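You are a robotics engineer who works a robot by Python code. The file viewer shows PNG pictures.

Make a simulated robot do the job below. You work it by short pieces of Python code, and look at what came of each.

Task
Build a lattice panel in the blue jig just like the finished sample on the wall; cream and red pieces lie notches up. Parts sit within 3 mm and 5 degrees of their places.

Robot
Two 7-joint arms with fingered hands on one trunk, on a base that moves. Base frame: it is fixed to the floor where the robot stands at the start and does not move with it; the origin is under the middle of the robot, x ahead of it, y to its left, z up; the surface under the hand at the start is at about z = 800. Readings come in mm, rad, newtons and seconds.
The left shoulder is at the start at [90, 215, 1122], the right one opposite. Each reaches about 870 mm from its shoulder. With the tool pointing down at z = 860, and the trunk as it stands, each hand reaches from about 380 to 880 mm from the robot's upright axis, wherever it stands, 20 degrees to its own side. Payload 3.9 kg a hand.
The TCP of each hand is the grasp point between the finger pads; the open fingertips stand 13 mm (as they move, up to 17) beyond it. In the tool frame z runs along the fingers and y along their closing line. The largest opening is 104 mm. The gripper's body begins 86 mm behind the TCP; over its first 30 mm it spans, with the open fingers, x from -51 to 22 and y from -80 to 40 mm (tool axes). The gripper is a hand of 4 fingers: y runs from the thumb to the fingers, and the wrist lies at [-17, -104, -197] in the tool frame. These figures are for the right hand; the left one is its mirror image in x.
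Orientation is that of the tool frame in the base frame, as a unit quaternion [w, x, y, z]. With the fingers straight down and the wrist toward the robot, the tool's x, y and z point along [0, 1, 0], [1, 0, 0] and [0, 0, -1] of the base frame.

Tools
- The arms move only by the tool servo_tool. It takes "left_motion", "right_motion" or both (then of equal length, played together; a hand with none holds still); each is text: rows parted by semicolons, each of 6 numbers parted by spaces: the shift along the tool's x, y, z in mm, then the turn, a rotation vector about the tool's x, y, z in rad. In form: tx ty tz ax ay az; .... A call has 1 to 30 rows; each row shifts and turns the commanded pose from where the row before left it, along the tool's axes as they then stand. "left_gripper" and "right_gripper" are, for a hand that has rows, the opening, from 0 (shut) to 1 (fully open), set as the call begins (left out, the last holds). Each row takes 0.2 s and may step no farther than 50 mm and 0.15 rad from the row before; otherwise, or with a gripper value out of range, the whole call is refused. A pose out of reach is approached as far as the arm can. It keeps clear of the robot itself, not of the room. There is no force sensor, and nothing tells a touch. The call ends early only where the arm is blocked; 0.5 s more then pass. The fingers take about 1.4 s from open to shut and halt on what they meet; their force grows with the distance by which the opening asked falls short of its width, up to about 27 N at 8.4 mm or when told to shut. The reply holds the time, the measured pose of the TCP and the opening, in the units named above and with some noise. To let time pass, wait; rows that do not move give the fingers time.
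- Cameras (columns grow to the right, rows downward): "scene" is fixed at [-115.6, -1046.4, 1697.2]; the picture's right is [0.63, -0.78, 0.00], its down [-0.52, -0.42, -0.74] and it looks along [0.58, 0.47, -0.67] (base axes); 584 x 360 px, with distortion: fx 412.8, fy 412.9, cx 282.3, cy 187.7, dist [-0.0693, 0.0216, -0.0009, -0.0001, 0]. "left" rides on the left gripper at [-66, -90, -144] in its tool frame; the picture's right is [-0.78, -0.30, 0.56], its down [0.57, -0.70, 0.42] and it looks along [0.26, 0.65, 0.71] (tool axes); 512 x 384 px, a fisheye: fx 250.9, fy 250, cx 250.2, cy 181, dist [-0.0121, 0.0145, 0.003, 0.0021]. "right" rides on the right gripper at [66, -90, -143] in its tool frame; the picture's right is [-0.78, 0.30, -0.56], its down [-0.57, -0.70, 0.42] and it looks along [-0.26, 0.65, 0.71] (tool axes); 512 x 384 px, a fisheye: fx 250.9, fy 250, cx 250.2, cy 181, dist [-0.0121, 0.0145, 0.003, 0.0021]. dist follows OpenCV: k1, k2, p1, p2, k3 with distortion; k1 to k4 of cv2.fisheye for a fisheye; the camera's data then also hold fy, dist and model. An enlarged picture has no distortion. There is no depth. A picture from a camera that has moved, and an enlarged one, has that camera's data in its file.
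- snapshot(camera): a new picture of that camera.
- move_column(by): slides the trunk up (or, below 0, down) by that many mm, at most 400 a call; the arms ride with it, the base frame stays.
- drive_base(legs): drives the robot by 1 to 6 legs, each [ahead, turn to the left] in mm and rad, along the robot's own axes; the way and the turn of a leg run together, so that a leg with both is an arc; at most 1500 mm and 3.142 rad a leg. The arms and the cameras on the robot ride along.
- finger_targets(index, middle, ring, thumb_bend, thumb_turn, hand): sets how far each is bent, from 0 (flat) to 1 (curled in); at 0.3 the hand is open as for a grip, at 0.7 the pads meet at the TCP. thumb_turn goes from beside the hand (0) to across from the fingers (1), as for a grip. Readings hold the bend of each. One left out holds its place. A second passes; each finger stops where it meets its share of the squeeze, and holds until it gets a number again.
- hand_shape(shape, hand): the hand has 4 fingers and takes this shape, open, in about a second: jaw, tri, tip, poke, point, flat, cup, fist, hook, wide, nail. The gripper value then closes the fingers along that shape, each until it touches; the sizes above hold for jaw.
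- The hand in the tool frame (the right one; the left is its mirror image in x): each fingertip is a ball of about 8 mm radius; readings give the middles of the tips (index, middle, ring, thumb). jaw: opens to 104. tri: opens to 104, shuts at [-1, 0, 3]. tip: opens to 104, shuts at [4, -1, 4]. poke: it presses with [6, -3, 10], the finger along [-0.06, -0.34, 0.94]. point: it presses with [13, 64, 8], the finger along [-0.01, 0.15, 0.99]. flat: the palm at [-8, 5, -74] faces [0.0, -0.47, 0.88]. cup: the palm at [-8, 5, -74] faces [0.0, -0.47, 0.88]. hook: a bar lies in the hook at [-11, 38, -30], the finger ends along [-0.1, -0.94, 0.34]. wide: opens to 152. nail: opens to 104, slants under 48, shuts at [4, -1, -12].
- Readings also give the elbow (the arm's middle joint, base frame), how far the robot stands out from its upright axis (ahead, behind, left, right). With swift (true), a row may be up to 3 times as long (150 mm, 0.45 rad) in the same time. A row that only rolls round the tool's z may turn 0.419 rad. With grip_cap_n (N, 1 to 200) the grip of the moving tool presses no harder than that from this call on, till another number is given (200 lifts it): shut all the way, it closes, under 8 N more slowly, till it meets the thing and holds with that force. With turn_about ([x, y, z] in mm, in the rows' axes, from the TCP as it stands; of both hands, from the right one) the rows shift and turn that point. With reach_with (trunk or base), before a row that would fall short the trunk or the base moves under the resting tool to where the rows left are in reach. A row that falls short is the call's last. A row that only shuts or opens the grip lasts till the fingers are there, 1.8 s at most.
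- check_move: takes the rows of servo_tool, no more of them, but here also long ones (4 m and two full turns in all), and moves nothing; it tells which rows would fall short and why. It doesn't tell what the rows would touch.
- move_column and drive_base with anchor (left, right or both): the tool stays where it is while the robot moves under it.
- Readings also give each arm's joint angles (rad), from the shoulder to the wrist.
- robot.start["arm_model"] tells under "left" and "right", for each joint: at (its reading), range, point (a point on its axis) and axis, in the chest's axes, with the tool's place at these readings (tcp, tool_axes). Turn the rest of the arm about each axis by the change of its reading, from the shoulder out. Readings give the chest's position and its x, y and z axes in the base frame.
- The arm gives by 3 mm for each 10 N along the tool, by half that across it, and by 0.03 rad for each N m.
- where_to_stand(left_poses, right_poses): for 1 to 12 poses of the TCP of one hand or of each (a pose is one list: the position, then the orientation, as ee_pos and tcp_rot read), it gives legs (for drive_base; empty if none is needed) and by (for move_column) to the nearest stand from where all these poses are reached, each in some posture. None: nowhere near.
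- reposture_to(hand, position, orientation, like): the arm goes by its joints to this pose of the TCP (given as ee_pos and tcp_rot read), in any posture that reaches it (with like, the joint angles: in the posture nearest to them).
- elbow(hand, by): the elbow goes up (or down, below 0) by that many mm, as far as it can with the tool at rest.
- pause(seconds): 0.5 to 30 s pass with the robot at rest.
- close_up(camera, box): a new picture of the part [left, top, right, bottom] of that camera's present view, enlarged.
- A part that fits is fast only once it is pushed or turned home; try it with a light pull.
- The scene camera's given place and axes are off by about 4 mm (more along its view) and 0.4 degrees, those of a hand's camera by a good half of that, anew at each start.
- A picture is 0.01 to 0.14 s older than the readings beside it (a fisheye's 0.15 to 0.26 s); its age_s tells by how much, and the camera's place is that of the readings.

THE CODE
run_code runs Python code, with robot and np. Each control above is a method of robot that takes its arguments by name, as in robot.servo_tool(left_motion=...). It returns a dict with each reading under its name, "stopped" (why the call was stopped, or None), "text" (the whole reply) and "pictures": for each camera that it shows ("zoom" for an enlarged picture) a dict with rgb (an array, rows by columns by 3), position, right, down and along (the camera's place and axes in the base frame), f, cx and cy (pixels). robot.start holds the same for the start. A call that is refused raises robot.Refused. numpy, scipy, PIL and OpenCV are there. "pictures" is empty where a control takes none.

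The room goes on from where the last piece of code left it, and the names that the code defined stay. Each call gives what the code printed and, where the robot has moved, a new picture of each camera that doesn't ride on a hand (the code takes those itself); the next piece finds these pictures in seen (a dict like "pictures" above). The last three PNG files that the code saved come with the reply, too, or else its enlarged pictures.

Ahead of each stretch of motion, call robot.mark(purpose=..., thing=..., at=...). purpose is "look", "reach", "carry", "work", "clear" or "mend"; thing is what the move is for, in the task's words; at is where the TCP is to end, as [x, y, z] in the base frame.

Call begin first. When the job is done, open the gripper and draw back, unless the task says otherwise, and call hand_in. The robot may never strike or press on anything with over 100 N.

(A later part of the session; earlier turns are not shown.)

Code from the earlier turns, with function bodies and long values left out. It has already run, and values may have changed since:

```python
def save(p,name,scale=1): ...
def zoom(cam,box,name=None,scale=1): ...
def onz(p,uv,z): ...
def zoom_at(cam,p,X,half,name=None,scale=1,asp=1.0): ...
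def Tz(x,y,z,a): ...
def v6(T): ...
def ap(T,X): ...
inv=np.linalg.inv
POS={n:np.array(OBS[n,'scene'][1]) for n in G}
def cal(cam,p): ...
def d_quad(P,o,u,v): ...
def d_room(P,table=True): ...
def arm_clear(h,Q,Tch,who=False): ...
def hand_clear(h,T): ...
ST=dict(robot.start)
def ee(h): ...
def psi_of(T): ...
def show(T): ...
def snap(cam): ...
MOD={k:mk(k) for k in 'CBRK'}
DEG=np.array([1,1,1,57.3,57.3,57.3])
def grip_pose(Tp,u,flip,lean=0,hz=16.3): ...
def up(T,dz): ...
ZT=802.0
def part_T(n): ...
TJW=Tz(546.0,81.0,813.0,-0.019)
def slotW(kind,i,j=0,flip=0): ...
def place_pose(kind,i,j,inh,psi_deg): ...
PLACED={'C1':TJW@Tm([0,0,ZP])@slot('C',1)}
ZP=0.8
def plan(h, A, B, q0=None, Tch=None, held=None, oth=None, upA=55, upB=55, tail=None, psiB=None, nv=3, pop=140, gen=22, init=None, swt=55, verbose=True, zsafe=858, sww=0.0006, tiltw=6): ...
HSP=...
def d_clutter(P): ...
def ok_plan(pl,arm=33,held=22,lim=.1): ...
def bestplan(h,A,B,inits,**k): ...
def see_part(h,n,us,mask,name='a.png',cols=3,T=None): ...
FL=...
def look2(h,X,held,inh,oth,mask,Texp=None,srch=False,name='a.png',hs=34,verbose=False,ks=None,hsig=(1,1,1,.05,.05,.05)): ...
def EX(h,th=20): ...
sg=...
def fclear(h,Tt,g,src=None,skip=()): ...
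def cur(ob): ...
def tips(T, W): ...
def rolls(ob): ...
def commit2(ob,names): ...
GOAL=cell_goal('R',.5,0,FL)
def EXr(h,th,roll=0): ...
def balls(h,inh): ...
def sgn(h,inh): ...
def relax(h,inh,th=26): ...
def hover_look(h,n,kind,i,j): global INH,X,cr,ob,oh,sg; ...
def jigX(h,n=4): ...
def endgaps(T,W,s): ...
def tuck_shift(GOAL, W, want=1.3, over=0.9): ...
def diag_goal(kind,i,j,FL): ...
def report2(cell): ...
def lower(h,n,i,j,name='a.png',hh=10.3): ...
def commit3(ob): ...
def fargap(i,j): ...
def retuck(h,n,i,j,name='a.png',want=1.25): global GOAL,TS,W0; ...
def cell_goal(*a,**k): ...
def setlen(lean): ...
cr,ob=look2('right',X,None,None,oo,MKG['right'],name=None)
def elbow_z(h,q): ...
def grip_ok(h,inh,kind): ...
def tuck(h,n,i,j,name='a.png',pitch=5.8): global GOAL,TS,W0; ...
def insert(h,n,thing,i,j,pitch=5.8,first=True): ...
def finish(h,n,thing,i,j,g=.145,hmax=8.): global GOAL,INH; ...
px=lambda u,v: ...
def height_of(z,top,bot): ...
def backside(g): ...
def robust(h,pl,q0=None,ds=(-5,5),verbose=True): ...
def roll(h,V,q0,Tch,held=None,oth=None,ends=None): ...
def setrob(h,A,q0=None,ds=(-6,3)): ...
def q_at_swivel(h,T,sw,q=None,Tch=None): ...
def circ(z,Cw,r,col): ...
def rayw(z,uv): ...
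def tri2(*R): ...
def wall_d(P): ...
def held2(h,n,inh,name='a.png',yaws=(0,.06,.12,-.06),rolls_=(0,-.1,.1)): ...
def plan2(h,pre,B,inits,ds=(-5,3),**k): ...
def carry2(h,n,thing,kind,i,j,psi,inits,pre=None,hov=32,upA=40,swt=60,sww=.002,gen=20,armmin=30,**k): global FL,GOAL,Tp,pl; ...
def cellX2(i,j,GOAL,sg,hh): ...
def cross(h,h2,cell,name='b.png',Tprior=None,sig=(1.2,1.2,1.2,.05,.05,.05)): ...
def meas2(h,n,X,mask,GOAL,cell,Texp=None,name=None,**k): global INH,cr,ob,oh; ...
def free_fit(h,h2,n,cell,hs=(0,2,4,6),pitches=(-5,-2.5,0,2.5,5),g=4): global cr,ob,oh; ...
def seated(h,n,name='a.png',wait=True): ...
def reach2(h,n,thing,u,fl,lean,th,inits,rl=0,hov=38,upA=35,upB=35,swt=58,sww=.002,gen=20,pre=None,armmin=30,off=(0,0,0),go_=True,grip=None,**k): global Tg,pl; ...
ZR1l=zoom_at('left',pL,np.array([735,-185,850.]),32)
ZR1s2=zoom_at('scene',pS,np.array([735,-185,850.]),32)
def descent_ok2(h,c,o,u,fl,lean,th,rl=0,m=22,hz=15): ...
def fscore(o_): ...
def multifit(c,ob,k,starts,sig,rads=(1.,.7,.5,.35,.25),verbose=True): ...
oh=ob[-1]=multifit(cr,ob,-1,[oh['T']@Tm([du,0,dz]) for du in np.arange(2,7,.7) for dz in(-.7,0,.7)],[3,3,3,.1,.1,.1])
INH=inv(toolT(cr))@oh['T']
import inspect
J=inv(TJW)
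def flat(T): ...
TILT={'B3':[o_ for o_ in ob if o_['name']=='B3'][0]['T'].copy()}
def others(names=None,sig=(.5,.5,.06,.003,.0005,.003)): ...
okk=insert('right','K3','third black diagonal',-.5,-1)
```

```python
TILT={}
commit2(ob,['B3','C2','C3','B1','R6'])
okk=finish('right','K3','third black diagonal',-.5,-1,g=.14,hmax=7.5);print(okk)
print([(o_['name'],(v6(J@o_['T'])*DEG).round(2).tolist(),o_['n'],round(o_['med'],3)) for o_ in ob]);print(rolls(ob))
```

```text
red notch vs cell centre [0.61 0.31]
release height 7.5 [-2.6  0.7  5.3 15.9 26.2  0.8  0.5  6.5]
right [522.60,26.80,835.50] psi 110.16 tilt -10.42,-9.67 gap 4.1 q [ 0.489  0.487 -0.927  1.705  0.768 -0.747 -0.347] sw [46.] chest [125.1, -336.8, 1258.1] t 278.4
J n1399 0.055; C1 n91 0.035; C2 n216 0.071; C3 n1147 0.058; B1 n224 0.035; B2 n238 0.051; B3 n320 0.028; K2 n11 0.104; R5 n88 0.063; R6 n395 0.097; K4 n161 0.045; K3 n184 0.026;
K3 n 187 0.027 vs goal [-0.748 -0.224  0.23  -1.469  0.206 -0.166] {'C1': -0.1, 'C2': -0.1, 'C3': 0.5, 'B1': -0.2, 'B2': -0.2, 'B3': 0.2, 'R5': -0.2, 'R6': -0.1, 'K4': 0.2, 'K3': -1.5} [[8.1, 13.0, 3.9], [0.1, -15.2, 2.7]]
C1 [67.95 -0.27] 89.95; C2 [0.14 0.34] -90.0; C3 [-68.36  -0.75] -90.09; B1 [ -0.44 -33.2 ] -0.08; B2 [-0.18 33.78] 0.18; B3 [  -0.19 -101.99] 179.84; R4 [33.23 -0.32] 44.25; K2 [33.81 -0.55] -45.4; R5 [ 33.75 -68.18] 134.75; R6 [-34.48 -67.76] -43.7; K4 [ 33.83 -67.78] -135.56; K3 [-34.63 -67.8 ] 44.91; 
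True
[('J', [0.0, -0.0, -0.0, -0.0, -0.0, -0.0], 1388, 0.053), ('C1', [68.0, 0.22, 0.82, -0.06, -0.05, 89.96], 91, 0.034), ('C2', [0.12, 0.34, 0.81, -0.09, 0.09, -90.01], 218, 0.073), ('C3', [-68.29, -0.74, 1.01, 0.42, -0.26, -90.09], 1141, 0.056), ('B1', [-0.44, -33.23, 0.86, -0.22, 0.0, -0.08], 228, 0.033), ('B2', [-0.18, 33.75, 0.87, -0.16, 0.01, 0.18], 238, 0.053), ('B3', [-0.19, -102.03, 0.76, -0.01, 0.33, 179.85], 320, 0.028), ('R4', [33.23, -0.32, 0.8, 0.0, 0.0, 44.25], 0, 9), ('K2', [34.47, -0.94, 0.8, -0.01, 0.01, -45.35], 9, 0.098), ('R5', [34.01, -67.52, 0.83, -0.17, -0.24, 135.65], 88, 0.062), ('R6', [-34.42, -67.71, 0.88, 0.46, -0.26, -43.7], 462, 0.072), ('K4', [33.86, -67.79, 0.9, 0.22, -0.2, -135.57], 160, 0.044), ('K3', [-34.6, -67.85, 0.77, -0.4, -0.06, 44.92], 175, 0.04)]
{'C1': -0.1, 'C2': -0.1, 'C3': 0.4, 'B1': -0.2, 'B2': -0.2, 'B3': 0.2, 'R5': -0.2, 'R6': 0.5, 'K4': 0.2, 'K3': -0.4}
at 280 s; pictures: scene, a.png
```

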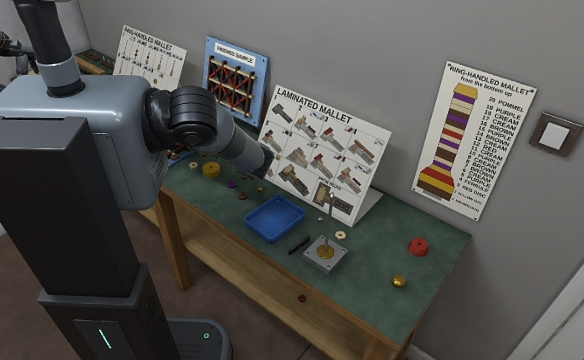

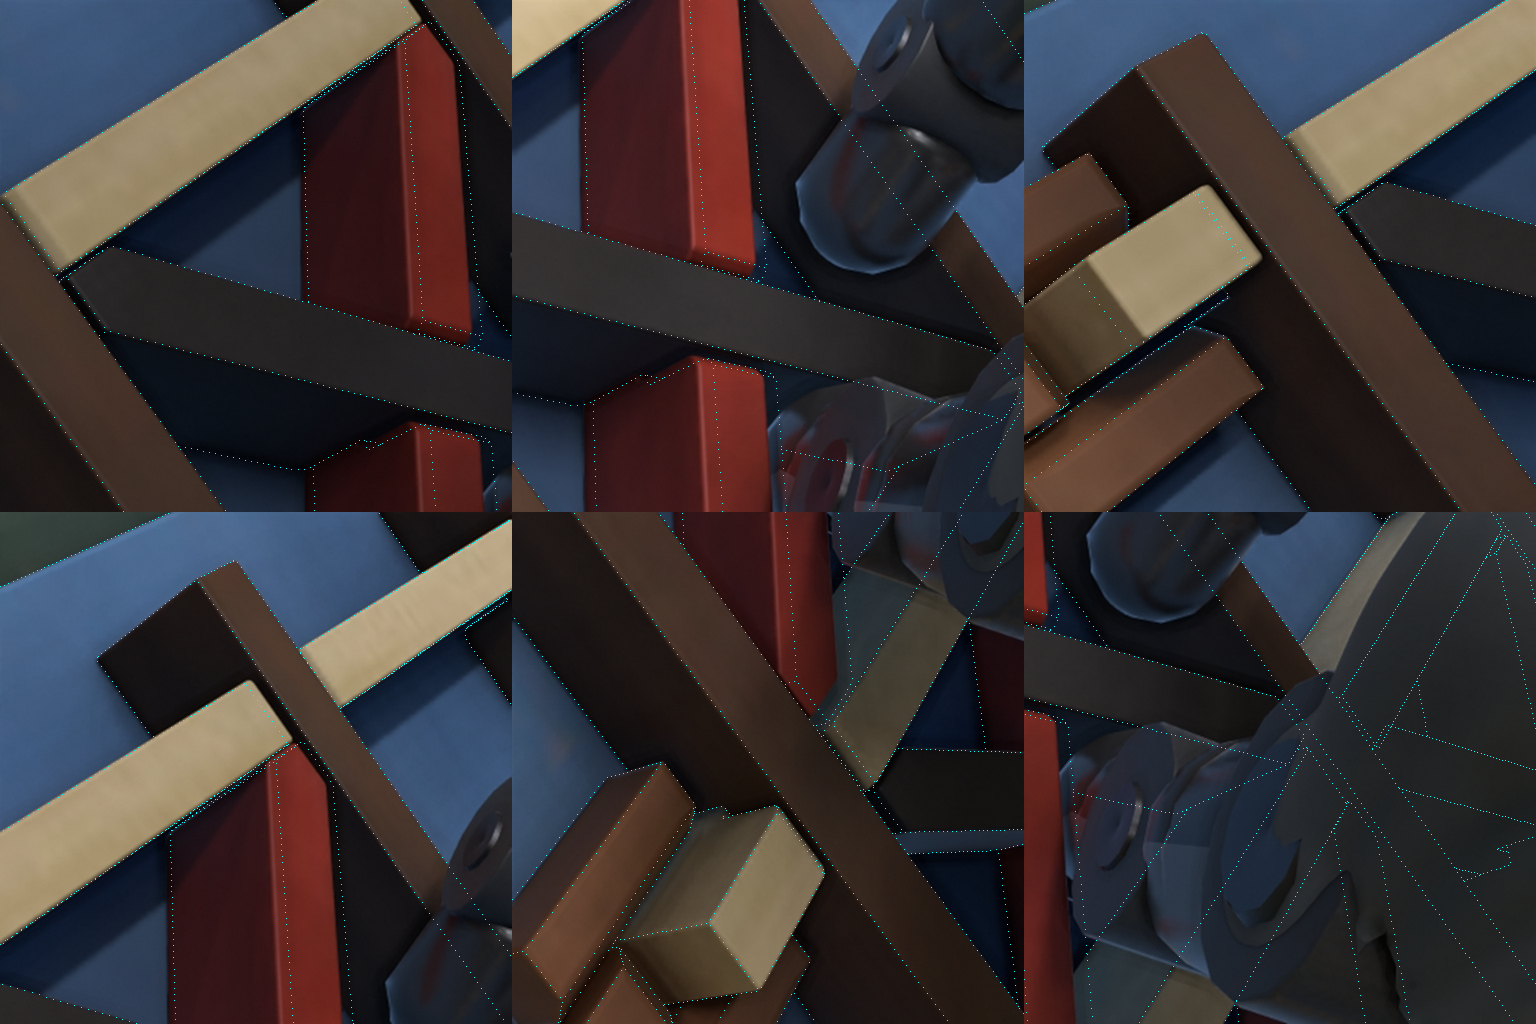

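```python
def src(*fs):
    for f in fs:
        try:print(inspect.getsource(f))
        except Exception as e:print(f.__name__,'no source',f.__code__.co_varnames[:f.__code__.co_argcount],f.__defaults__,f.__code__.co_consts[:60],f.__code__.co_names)
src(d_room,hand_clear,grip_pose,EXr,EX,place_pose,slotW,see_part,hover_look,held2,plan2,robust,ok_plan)
print(POS)
for k in ['ZR1s','ZR1s2','ZR1l','PR_a']:
    v=globals()[k];print(k,type(v),list(v.keys()) if isinstance(v,dict) else '')
```

```text
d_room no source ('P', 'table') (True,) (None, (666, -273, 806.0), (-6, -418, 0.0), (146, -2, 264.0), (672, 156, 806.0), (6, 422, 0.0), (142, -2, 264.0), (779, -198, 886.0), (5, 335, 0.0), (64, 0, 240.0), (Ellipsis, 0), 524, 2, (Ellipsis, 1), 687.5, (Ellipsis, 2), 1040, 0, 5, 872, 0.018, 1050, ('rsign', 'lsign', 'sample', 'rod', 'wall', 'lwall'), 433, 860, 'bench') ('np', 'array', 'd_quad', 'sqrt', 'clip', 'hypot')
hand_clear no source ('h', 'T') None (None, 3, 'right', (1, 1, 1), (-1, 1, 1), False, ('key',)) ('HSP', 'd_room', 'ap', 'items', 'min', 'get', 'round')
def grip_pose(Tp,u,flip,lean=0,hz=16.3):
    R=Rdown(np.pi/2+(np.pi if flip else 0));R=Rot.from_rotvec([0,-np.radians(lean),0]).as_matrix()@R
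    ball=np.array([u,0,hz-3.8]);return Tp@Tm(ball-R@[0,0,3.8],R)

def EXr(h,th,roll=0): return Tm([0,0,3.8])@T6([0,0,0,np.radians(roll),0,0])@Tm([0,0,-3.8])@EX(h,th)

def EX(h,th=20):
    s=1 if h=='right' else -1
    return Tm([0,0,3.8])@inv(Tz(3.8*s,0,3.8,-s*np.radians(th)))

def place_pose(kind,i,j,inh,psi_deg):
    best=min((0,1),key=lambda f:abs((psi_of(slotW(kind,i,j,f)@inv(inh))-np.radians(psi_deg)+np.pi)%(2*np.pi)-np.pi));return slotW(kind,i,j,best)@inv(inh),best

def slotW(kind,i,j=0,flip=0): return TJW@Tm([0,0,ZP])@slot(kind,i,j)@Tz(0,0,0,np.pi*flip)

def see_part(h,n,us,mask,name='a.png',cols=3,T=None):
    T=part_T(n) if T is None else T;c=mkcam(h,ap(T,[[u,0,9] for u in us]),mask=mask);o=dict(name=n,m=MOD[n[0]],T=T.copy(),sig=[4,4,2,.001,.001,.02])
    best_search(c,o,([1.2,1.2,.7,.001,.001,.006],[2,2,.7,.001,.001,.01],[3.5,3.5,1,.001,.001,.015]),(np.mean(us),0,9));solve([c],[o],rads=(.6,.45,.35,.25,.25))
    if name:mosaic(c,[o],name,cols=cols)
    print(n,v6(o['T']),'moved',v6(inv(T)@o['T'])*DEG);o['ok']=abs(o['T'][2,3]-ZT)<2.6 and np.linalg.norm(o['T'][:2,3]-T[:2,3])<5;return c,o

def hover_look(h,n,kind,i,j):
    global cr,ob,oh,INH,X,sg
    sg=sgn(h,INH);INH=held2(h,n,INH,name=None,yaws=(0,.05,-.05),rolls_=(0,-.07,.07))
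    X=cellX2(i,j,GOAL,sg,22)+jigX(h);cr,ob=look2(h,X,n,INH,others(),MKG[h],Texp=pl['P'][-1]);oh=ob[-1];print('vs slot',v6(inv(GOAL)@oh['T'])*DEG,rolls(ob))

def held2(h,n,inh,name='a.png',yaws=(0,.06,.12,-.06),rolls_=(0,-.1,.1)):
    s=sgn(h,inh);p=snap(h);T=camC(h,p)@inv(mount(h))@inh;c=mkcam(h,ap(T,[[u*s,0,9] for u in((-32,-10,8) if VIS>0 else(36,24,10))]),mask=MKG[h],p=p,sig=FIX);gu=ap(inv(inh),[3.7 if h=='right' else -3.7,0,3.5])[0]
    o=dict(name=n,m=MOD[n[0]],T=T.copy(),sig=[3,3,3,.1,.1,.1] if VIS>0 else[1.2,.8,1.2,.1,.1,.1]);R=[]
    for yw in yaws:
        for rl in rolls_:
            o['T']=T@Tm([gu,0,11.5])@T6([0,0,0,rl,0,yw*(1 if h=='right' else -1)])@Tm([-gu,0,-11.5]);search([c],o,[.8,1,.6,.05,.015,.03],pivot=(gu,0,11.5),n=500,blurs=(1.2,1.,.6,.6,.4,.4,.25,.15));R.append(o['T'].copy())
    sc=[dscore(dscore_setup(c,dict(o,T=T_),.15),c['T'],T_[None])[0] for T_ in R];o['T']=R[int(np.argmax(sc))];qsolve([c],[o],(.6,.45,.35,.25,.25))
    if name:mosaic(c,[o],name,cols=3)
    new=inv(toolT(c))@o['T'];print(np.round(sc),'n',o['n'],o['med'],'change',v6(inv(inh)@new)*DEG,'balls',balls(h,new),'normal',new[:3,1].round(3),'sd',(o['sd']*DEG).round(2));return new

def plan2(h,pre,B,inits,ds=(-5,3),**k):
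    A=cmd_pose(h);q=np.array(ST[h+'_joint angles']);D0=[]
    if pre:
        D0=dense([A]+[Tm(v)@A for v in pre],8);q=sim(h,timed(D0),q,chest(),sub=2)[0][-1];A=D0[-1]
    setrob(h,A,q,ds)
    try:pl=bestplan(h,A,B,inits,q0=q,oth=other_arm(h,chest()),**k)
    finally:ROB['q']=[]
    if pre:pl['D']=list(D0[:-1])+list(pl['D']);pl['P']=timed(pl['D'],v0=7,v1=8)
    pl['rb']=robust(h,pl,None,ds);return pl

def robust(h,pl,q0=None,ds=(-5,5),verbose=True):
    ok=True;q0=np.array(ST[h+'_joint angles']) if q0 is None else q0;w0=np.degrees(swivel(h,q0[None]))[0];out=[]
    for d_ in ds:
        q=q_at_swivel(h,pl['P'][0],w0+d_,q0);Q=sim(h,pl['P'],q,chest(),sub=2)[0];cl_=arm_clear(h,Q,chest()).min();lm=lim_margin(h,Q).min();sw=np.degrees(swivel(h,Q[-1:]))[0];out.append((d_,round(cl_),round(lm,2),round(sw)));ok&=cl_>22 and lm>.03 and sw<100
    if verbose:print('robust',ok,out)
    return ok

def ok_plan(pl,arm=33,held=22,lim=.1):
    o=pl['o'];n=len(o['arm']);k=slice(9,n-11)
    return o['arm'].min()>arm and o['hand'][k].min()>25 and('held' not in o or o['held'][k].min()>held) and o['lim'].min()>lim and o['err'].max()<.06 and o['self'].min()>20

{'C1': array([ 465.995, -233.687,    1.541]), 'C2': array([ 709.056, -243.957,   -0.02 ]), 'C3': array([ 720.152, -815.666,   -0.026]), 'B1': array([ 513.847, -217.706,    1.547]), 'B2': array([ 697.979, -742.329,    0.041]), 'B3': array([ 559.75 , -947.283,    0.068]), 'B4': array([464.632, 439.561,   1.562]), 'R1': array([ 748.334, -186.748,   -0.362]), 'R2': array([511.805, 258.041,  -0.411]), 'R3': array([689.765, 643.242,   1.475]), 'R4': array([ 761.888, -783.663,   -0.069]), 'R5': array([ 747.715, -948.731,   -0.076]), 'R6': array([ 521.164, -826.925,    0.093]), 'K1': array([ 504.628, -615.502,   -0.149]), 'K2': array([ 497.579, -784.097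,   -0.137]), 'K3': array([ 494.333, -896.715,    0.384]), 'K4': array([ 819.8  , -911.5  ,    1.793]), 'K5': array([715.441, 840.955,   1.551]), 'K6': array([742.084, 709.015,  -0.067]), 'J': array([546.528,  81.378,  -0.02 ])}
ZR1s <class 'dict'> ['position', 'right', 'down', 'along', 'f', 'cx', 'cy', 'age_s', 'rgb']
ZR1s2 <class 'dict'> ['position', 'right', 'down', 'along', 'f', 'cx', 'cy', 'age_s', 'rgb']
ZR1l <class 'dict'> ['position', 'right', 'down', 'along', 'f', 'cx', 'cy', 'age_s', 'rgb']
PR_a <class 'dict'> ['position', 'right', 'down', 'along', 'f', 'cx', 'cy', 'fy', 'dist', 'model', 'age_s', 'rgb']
at 280 s; pictures: none, as the robot has not moved
```

```python
from PIL import Image
def savei(p,name):Image.fromarray(np.asarray(p['rgb']).astype(np.uint8)).save(name)
for k,nm in zip(['ZR1s2','ZR1l','PR_a'],['a.png','b.png','c.png']):
    p=globals()[k];savei(p,nm);print(k,p['rgb'].shape,np.round(p['position']),p['f'])
print(HSP.shape);print(HSP.round())
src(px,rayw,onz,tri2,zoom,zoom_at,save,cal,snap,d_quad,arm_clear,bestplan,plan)
```

```text
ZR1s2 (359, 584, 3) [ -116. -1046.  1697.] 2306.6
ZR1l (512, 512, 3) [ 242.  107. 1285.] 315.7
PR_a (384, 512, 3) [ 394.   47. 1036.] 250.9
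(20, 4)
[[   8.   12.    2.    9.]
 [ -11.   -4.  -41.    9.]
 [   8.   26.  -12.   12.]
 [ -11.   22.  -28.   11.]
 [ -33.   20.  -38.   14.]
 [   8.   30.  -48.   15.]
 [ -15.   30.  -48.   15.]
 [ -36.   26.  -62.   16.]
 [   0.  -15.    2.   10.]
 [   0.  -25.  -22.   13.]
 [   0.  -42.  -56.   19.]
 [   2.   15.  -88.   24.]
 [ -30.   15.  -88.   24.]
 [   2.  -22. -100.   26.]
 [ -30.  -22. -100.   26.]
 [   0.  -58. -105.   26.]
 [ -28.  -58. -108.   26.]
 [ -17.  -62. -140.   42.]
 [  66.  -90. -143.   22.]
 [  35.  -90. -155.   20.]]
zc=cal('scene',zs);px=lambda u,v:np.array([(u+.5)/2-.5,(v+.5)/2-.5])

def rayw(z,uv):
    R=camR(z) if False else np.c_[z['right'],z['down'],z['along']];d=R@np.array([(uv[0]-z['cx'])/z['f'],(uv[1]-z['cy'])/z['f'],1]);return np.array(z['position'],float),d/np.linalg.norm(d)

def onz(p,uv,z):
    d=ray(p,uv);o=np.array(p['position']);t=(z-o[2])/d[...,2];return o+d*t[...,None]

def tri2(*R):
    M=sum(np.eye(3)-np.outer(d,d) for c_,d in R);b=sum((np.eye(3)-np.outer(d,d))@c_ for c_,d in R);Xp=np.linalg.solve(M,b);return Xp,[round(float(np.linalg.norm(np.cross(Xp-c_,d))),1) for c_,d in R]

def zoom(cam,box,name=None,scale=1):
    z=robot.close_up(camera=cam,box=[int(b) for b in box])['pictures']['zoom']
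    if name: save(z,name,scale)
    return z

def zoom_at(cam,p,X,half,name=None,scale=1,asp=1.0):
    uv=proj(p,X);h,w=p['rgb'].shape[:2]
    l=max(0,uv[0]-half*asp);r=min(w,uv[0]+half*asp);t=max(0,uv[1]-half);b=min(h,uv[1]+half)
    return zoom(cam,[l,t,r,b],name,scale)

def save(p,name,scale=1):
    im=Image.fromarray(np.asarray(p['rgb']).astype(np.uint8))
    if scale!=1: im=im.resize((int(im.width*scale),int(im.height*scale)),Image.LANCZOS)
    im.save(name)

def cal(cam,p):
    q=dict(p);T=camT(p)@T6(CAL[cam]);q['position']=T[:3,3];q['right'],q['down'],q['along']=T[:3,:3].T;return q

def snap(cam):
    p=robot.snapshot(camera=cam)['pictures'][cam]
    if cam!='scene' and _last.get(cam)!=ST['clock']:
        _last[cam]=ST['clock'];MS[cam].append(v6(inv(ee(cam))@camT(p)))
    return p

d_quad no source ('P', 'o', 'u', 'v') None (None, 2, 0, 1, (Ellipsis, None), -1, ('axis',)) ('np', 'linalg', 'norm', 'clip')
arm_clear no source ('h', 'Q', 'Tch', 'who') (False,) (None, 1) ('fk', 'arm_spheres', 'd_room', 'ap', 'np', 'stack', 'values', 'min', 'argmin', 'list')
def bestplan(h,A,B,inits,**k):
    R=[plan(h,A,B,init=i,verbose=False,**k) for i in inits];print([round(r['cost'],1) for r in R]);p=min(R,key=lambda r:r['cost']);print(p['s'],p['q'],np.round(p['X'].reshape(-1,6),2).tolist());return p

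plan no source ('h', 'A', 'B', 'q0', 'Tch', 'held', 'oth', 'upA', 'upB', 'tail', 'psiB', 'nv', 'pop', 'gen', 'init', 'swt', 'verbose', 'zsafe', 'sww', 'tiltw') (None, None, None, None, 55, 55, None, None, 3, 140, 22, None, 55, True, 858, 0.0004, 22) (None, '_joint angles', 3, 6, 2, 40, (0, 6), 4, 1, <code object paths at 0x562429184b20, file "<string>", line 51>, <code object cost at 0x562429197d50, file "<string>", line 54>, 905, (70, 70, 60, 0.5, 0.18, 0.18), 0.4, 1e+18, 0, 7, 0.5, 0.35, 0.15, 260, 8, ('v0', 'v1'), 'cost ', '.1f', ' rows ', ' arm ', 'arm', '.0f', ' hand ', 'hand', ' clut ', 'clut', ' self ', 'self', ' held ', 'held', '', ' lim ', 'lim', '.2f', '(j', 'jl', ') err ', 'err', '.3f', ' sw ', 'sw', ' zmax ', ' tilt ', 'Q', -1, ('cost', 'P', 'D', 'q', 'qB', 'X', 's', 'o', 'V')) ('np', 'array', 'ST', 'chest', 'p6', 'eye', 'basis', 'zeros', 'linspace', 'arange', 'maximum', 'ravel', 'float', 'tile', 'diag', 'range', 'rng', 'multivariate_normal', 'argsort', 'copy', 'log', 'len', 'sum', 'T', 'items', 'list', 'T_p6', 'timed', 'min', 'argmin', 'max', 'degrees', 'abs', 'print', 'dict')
at 280 s; pictures: a.png, b.png, c.png
```

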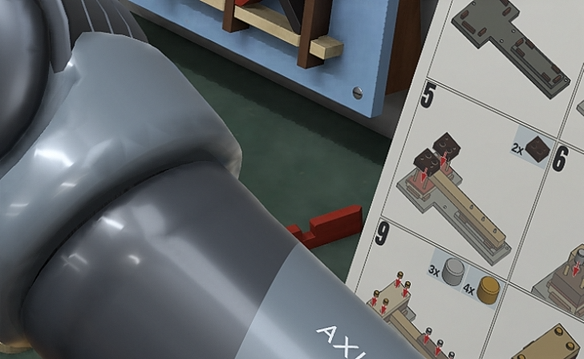

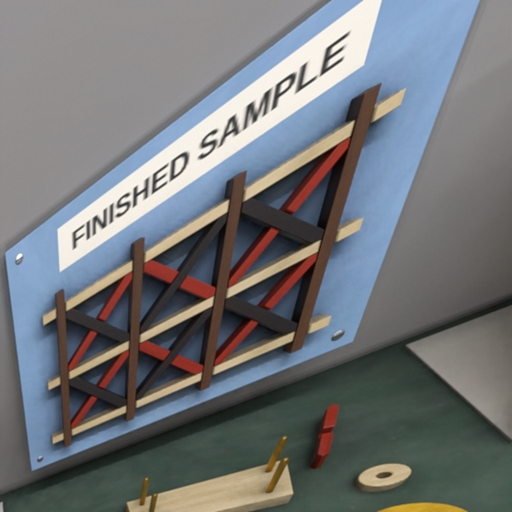

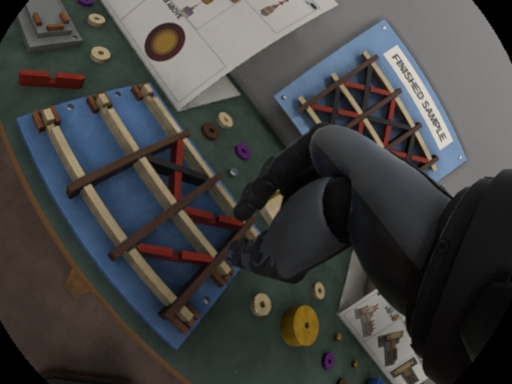

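```python
zs_=cal('scene',ZR1s2)
for nm,a,b in [('board corner',(372,117),(354,345)),('screw',(359,92),(338,335)),('cream end top-front',(331,42),(329,317)),('brown low end',(305,68),(296,347)),('R1 far tip top',(361,207),(335,404))]:
    print(nm,tri2(rayw(zs_,a),rayw(ZR1l,b)))
ps=snap('scene');pl_=snap('left');pr_=snap('right')
z1=zoom_at('left',pl_,[740,-190,850],40,'a.png',2);z2=zoom_at('right',pr_,[740,-190,850],70,'b.png',1.5);save(pr_,'c.png',2)
def hclear(h,T,S=None):
    S=HSP if S is None else S;P=ap(T,S[:,:3]*([1,1,1] if h=='right' else [-1,1,1]));d=dict(d_room(P,False));d.update(d_clutter(P));d['table']=P[:,2]-ZT
    return {k:(round(float((v-S[:,3]).min()),1),int((v-S[:,3]).argmin())) for k,v in d.items() if (v-S[:,3]).min()<45}
for u in(-11,11):
    for lean in(15,20,25,30,35,40):
        for fl in (0,1):
            T=grip_pose(part_T('R1'),u,fl,lean,15)@EXr('right',20,0)
            if abs(np.degrees(psi_of(T))-50)<60:print(u,lean,fl,show(T),hclear('right',T))
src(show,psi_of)
```

```text
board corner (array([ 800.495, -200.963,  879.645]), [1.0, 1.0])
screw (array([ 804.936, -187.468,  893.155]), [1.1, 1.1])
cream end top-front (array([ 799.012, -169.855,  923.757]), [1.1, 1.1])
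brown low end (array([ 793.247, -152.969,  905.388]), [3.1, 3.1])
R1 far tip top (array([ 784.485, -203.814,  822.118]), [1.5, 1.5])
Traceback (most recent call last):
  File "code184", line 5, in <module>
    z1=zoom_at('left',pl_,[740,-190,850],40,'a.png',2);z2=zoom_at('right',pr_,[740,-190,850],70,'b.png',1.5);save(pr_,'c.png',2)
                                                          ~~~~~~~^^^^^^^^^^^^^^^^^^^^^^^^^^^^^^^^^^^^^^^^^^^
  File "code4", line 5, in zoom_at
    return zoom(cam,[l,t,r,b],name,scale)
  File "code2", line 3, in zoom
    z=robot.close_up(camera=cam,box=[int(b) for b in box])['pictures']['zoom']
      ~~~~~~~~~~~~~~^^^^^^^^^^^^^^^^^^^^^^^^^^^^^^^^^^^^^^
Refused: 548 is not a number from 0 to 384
at 280 s; pictures: a.png
```

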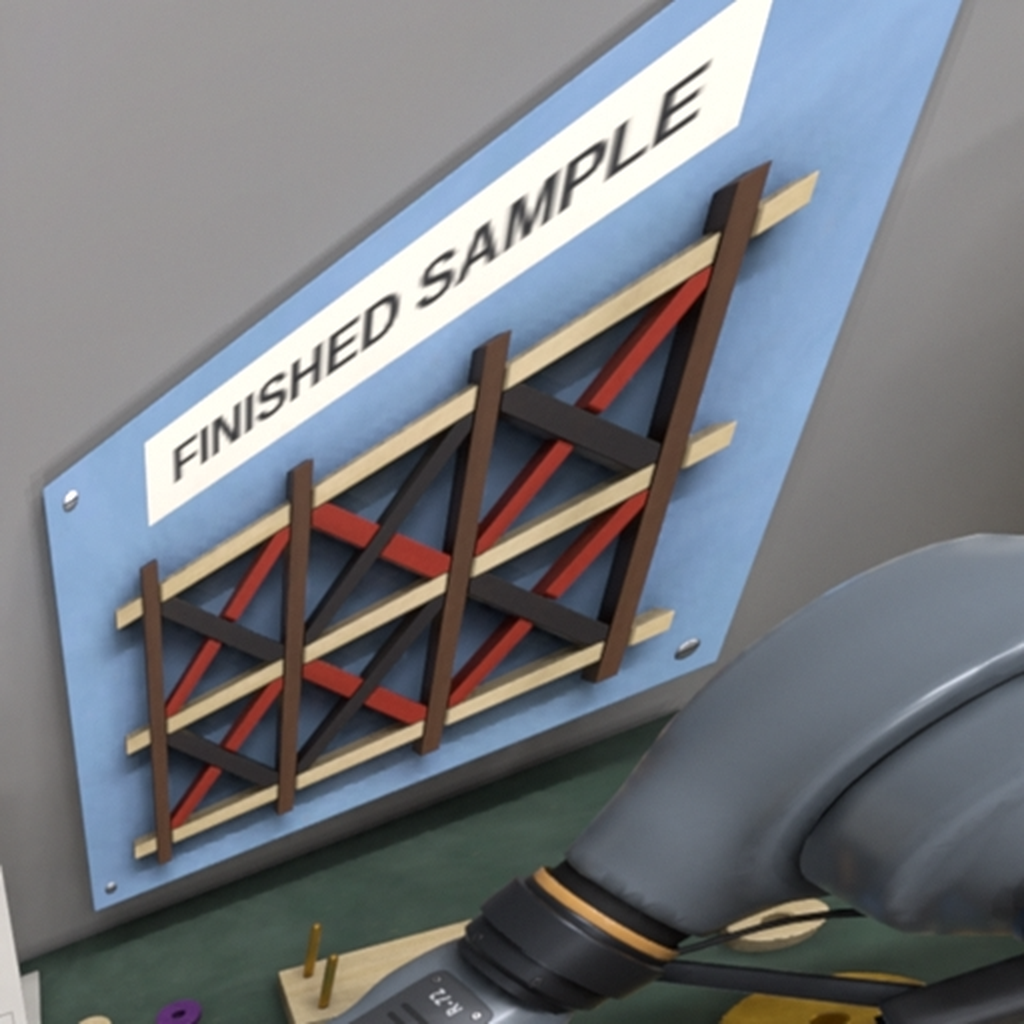

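```python
d_room0=d_room
def d_room(P,table=True):
    d=dict(d_room0(P,table))
    d['sample']=np.minimum(d_quad(P,np.array([798,-203,877.]),np.array([5,340,0.]),np.array([66,0,248.])),d_quad(P,np.array([788,-173,900.]),np.array([4,280,0.]),np.array([45,0,168.])))
    return d
def hclear(h,T,S=None):
    S=HSP if S is None else S;P=ap(T,S[:,:3]*([1,1,1] if h=='right' else [-1,1,1]));d=dict(d_room(P,False));d.update(d_clutter(P));d['table']=P[:,2]-ZT
    return {k:(round(float((v-S[:,3]).min()),1),int((v-S[:,3]).argmin())) for k,v in d.items() if (v-S[:,3]).min()<45}
for u in(-11,11):
    for lean in(10,15,20,25,30,35,40):
        for fl in (0,1):
            T=grip_pose(part_T('R1'),u,fl,lean,15)@EXr('right',20,0)
            if abs(np.degrees(psi_of(T))-50)<60:print(u,lean,fl,show(T),hclear('right',T))
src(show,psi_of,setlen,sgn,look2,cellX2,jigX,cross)
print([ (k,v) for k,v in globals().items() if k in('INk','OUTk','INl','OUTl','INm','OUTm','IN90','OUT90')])
```

```text
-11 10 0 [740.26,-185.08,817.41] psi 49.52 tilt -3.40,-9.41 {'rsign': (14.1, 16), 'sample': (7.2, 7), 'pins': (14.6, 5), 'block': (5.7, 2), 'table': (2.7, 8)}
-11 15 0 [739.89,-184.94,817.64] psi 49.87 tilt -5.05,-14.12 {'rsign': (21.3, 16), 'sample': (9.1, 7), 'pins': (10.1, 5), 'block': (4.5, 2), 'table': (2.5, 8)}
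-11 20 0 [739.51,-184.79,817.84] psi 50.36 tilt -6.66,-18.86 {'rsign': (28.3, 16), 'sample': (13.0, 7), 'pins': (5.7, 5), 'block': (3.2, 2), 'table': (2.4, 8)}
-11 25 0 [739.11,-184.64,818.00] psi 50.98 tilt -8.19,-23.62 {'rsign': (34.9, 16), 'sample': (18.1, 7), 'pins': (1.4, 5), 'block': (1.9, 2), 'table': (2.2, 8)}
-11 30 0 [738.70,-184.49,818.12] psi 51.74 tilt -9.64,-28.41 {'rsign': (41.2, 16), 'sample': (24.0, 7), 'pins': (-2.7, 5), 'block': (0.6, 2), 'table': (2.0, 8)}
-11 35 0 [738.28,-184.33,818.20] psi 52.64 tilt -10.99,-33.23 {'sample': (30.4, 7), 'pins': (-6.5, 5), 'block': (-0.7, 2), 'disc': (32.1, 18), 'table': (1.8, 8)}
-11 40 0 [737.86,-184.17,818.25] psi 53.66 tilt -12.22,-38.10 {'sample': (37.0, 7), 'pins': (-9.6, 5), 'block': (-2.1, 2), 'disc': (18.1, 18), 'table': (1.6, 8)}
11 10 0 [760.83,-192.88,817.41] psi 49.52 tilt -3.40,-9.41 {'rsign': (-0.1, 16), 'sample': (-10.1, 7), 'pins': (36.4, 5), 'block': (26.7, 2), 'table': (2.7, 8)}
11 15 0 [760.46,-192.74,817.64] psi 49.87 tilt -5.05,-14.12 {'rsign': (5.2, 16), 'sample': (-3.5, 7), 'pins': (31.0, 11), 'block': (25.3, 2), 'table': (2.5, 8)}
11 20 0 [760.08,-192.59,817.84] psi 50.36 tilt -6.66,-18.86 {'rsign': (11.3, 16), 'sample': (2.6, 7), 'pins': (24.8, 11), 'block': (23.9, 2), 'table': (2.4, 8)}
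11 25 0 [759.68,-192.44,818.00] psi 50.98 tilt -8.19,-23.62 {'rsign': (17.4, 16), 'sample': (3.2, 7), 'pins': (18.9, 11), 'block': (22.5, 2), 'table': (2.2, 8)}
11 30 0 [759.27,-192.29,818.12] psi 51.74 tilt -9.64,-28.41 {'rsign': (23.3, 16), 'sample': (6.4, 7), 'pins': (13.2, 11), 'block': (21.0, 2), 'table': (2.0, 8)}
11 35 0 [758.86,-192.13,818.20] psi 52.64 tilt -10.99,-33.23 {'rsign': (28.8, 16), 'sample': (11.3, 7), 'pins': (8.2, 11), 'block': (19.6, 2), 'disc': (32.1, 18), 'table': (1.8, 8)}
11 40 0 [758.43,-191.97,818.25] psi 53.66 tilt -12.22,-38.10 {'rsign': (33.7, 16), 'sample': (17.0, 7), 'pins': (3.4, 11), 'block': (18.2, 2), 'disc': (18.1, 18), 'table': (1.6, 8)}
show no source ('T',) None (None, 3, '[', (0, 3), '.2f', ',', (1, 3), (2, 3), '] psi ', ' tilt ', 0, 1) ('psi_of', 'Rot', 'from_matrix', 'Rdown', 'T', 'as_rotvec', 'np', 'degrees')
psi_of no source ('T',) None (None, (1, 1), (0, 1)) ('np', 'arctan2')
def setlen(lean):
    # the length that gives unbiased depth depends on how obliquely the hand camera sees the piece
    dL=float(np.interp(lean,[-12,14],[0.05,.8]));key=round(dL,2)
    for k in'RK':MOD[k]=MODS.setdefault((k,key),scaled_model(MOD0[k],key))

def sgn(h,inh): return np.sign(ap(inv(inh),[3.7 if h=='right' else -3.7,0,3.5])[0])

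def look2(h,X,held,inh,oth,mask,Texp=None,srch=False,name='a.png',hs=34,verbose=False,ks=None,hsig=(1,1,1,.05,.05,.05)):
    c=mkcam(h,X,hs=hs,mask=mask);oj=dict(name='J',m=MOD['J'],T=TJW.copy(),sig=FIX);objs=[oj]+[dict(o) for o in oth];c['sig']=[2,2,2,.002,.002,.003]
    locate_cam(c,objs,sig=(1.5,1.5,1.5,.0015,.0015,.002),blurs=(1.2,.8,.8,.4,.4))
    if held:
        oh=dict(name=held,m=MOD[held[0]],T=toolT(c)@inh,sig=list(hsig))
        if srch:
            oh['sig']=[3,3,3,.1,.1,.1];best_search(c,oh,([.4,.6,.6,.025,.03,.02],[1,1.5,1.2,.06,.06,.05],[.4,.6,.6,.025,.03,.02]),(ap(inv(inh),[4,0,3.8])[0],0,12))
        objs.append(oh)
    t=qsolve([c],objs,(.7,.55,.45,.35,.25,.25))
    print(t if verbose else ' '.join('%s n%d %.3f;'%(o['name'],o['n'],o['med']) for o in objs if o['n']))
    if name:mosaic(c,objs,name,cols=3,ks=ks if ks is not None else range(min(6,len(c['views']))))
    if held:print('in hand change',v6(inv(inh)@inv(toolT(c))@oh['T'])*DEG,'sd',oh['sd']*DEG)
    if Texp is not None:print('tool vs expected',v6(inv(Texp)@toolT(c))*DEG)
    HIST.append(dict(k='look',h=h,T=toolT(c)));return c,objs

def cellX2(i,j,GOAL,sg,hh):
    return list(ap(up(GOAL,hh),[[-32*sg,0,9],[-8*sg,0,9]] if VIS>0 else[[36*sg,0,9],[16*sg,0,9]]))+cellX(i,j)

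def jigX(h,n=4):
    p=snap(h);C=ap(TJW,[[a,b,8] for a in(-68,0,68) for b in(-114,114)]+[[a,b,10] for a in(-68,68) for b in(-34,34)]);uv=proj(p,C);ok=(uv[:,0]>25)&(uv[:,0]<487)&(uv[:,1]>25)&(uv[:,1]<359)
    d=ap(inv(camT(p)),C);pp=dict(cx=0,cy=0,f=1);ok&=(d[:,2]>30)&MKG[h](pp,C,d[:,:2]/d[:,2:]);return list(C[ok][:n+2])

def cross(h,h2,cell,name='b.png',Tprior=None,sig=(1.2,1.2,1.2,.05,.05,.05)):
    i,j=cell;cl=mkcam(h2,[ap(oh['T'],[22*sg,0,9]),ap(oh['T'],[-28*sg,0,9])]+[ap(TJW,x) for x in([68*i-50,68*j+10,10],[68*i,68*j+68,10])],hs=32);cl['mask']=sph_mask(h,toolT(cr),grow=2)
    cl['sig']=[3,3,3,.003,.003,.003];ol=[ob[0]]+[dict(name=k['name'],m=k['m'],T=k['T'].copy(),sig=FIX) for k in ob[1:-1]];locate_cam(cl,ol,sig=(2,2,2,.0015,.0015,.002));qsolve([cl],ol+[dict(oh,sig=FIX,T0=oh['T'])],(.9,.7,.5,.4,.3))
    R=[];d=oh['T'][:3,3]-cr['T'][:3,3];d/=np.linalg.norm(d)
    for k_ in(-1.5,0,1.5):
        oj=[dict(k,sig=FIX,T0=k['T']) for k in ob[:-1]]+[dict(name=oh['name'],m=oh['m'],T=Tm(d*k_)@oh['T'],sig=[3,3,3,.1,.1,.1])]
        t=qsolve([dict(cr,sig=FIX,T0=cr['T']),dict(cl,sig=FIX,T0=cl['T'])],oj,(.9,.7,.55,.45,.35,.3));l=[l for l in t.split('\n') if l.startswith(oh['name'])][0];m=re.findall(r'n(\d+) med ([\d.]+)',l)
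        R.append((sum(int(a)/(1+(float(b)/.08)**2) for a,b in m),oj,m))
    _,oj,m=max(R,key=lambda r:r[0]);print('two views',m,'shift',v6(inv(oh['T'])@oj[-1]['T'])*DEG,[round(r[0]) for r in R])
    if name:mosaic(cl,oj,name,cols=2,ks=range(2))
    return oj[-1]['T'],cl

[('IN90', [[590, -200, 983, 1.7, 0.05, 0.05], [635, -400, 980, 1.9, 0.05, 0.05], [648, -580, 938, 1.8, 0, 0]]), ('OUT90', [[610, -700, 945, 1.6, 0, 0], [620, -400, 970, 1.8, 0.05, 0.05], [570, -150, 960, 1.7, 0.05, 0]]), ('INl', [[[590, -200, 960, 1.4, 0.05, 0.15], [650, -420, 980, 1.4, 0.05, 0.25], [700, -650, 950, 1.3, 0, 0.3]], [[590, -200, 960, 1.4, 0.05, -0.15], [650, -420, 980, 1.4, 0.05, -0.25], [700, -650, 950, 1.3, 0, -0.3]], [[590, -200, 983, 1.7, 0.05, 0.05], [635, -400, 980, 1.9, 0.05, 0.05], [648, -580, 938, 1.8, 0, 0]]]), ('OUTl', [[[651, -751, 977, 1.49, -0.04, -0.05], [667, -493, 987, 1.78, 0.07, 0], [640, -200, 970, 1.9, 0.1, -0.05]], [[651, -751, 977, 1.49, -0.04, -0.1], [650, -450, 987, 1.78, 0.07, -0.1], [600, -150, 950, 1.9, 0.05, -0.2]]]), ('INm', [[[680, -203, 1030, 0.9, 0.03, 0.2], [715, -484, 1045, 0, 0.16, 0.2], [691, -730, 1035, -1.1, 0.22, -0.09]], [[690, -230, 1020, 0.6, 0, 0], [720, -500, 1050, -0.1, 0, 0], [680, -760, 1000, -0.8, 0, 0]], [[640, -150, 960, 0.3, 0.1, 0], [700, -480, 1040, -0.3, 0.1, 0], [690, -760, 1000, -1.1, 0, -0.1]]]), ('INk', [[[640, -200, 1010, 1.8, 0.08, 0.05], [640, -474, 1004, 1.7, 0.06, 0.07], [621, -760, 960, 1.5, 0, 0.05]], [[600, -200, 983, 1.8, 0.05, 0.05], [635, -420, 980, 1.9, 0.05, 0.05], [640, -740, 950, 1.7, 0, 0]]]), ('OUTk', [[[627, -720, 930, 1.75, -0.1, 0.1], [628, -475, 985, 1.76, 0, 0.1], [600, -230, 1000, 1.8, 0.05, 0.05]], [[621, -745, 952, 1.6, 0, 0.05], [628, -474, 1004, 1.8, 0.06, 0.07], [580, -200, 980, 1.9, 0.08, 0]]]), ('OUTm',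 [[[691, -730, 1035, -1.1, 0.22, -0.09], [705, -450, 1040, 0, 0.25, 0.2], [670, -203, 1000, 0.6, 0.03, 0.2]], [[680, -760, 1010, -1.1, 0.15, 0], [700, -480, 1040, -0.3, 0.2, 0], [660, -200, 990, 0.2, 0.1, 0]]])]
at 280 s; pictures: none, as the robot has not moved
```

```python
import cv2
def circles(z,T,S,name,scale=2,extra=None):
    im=cv2.resize(np.asarray(z['rgb']).astype(np.uint8),None,fx=scale,fy=scale,interpolation=cv2.INTER_CUBIC);P=ap(T,S[:,:3]);R=np.c_[z['right'],z['down'],z['along']];C=(P-z['position'])@R
    for k,(c_,r) in enumerate(zip(C,S[:,3])):
        u=(z['f']*c_[0]/c_[2]+z['cx']+.5)*scale-.5;v=(z['f']*c_[1]/c_[2]+z['cy']+.5)*scale-.5
        cv2.circle(im,(int(u),int(v)),int(z['f']*r/c_[2]*scale),(0,255,255),1);cv2.putText(im,str(k),(int(u),int(v)),0,.45,(255,255,0),1)
    Image.fromarray(im).save(name)
pl_=snap('left');Tr=ee('right');z1=zoom_at('left',pl_,ap(Tr,[0,-10,-70]),52);circles(cal('left',z1),Tr,HSP,'a.png')
for nm,b,t in [('pin far',(270,470),(284,438)),('pin near',(271,490),(286,461))]:
    for zb in (815,820):
        c_,d=rayw(ZR1l,b);B_=c_+d*(zb-c_[2])/d[2];print(nm,zb,B_.round(1),tri2(rayw(ZR1l,t),(B_,np.array([0,0,1.]))))
print({k:ST[k] for k in ST if k.startswith('right')})
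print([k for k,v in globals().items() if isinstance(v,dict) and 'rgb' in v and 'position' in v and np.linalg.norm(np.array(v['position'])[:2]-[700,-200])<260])
```

```text
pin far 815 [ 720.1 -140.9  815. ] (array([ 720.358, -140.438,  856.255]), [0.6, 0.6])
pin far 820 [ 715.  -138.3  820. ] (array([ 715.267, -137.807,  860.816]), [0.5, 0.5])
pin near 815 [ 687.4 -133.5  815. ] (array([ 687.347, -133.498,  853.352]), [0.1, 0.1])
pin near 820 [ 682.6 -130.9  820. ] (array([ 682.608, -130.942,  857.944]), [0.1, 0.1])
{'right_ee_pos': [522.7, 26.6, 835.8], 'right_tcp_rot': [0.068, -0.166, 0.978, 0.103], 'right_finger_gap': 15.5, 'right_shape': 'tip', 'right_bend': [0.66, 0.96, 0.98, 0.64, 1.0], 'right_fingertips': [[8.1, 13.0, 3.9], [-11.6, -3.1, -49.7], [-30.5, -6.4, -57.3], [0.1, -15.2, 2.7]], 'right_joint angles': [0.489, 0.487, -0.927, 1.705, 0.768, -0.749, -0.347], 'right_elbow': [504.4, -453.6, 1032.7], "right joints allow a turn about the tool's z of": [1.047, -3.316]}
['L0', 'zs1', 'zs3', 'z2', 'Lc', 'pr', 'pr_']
at 280 s; pictures: a.png
```

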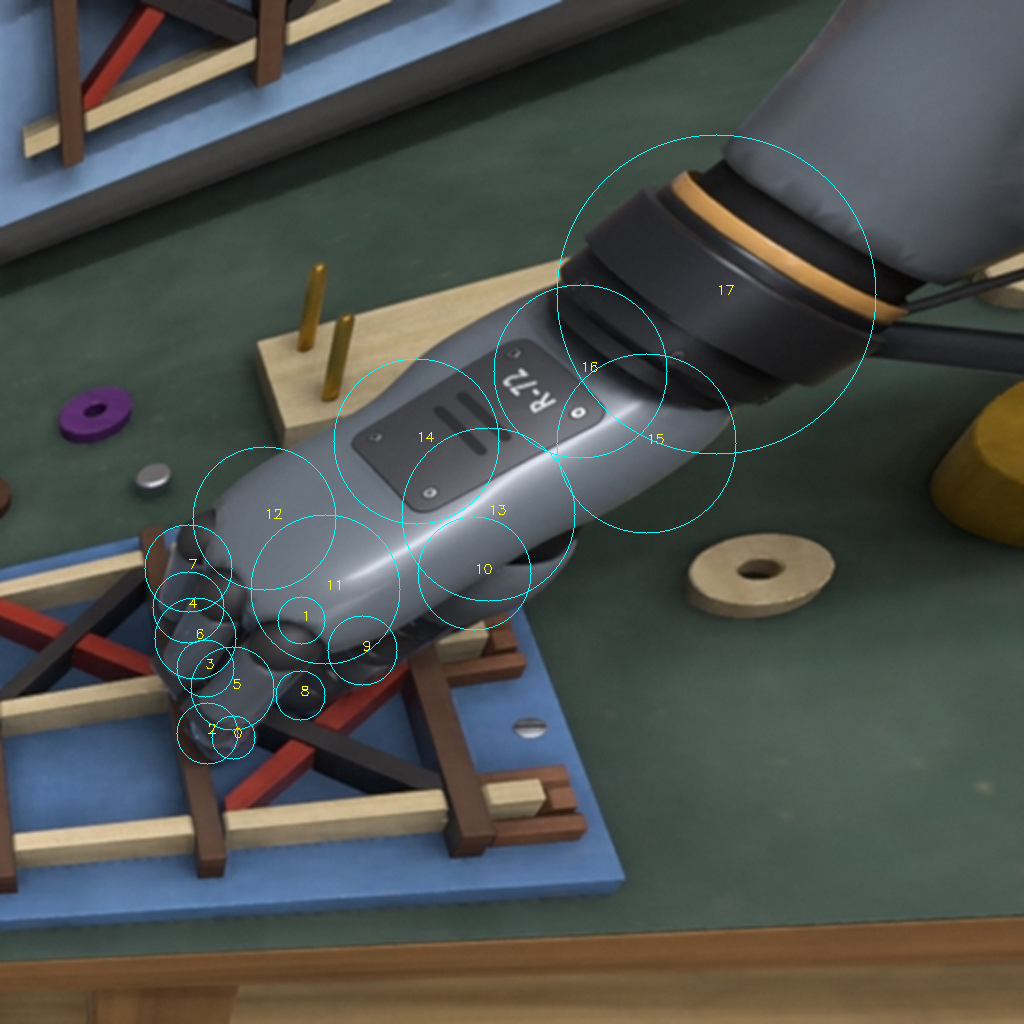

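```python
def on_z(z,uv,zz):
    c_,d=rayw(z,uv);return c_+d*(zz-c_[2])/d[2]
zc1=cal('left',z1);hp=lambda u,v:np.array([(u+.5)/2-.5,(v+.5)/2-.5])
print('left end: top far corner',tri2(rayw(zc1,hp(258,343)),(on_z(zc1,hp(258,375),ZT),np.array([0,0,1.]))))
for zb in (815,818,821):print(zb,[on_z(ZR1l,uv,zb).round(1).tolist() for uv in[(290,465),(294,494)]],[on_z(zc1,hp(*uv),zb).round(1).tolist() for uv in[(258,343),(285,428),(305,347),(329,398)]])
Image.fromarray(np.asarray(ZR1l['rgb']).astype(np.uint8)).crop((220,380,440,512)).resize((1320,792),Image.BICUBIC).save('a.png')
d_clutter0=d_clutter
def d_clutter(P):
    def cyl(x,y,r,z):return np.hypot(np.clip(np.hypot(P[...,0]-x,P[...,1]-y)-r,0,None),np.clip(P[...,2]-z,0,None))
    d=dict(d_clutter0(P));d['pins']=np.minimum.reduce([cyl(717.5,-139.3,5,861),cyl(685,-132,5,860),cyl(722,-27,8,863),cyl(690,-22,8,863)]);return d
for u in(-11,11):
    for lean in(20,25,30,35,40):
      for th in (20,26):
        T=grip_pose(part_T('R1'),u,0,lean,15)@EXr('right',th,0);inh=inv(T)@part_T('R1');Tp_,f_=place_pose('R',-.5,0,inh,113)
        print(u,lean,th,'psi %.0f'%np.degrees(psi_of(T)),hclear('right',T),'| cell psi %.0f'%np.degrees(psi_of(Tp_)),[round(float(fclear('right',up(Tp_,hh),4).min()),1) for hh in(3,5,7)])
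```

```text
left end: top far corner (array([731.288,  -9.004, 821.119]), [0.7, 0.7])
815 [[718.4, -155.7, 815.0], [671.6, -146.3, 815.0]] [[738.0, -9.8, 815.0], [680.8, -9.6, 815.0], [726.1, -24.1, 815.0], [691.1, -25.9, 815.0]]
818 [[715.4, -154.0, 818.0], [668.8, -144.6, 818.0]] [[734.8, -9.1, 818.0], [678.0, -8.9, 818.0], [723.0, -23.3, 818.0], [688.2, -25.0, 818.0]]
821 [[712.4, -152.3, 821.0], [666.1, -143.0, 821.0]] [[731.6, -8.3, 821.0], [675.2, -8.1, 821.0], [719.9, -22.4, 821.0], [685.3, -24.2, 821.0]]
-11 20 20 psi 50 {'rsign': (28.3, 16), 'sample': (13.0, 7), 'pins': (3.4, 5), 'block': (3.2, 2), 'table': (2.4, 8)} | cell psi 115 [-1.7, -0.1, 1.6]
-11 20 26 psi 45 {'rsign': (32.5, 16), 'sample': (15.3, 7), 'pins': (6.5, 5), 'block': (5.9, 2), 'table': (1.8, 8)} | cell psi 109 [-2.8, -1.1, 0.6]
-11 25 20 psi 51 {'rsign': (34.9, 16), 'sample': (18.1, 7), 'pins': (-1.0, 5), 'block': (1.9, 2), 'table': (2.2, 8)} | cell psi 116 [-2.5, -0.9, 0.9]
-11 25 26 psi 45 {'rsign': (38.8, 16), 'sample': (20.0, 7), 'pins': (2.0, 5), 'block': (4.6, 2), 'table': (1.5, 8)} | cell psi 110 [-3.6, -2.0, -0.2]
-11 30 20 psi 52 {'rsign': (41.2, 16), 'sample': (24.0, 7), 'pins': (-5.3, 5), 'block': (0.6, 2), 'table': (2.0, 8)} | cell psi 116 [-3.3, -1.7, 0.1]
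-11 30 26 psi 46 {'rsign': (44.6, 16), 'sample': (25.5, 7), 'pins': (-2.4, 5), 'block': (3.3, 2), 'disc': (42.5, 18), 'table': (1.2, 8)} | cell psi 111 [-4.5, -2.9, -1.1]
-11 35 20 psi 53 {'sample': (30.4, 7), 'pins': (-9.2, 5), 'block': (-0.7, 2), 'disc': (32.1, 18), 'table': (1.8, 8)} | cell psi 117 [-4.1, -2.5, -0.7]
-11 35 26 psi 47 {'sample': (31.6, 7), 'pins': (-6.6, 5), 'block': (2.0, 2), 'disc': (28.6, 18), 'table': (0.9, 8)} | cell psi 112 [-5.4, -3.8, -2.0]
-11 40 20 psi 54 {'sample': (37.0, 7), 'pins': (-12.7, 5), 'block': (-2.1, 2), 'disc': (18.1, 18), 'table': (1.6, 8)} | cell psi 118 [-4.9, -3.3, -1.6]
-11 40 26 psi 49 {'sample': (38.0, 7), 'pins': (-10.3, 5), 'block': (0.7, 2), 'disc': (14.2, 18), 'table': (0.5, 8)} | cell psi 113 [-6.2, -4.7, -2.9]
11 20 20 psi 50 {'rsign': (11.3, 16), 'sample': (2.6, 7), 'pins': (25.1, 5), 'block': (23.9, 2), 'table': (2.4, 8)} | cell psi 115 [-0.4, 0.7, 2.0]
11 20 26 psi 45 {'rsign': (15.0, 16), 'sample': (4.1, 7), 'pins': (28.1, 5), 'block': (26.6, 2), 'table': (1.8, 8)} | cell psi 109 [-0.9, 0.3, 1.7]
11 25 20 psi 51 {'rsign': (17.4, 16), 'sample': (3.2, 7), 'pins': (20.7, 5), 'block': (22.5, 2), 'table': (2.2, 8)} | cell psi 116 [-0.1, 1.1, 2.3]
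11 25 26 psi 45 {'rsign': (20.9, 16), 'sample': (7.1, 7), 'pins': (23.6, 11), 'block': (25.1, 2), 'table': (1.5, 8)} | cell psi 110 [-0.4, 0.8, 2.2]
11 30 20 psi 52 {'rsign': (23.3, 16), 'sample': (6.4, 7), 'pins': (16.4, 5), 'block': (21.0, 2), 'table': (2.0, 8)} | cell psi 116 [0.1, 1.4, 2.6]
11 30 26 psi 46 {'rsign': (26.6, 16), 'sample': (9.6, 7), 'pins': (18.1, 11), 'block': (23.6, 2), 'disc': (42.5, 18), 'table': (1.2, 8)} | cell psi 111 [0.1, 1.2, 2.6]
11 35 20 psi 53 {'rsign': (28.8, 16), 'sample': (11.3, 7), 'pins': (11.6, 11), 'block': (19.6, 2), 'disc': (32.1, 18), 'table': (1.8, 8)} | cell psi 117 [0.4, 1.7, 2.8]
11 35 26 psi 47 {'rsign': (31.7, 16), 'sample': (13.8, 7), 'pins': (12.8, 11), 'block': (22.1, 2), 'disc': (28.6, 18), 'table': (0.9, 8)} | cell psi 112 [0.5, 1.6, 3.0]
11 40 20 psi 54 {'rsign': (33.7, 16), 'sample': (17.0, 7), 'pins': (6.7, 11), 'block': (18.2, 2), 'disc': (18.1, 18), 'table': (1.6, 8)} | cell psi 118 [0.6, 2.0, 3.1]
11 40 26 psi 49 {'rsign': (36.2, 16), 'sample': (19.1, 7), 'pins': (8.0, 11), 'block': (20.6, 2), 'disc': (14.2, 18), 'table': (0.5, 8)} | cell psi 113 [0.5, 2.0, 3.1]
at 280 s; pictures: a.png
```

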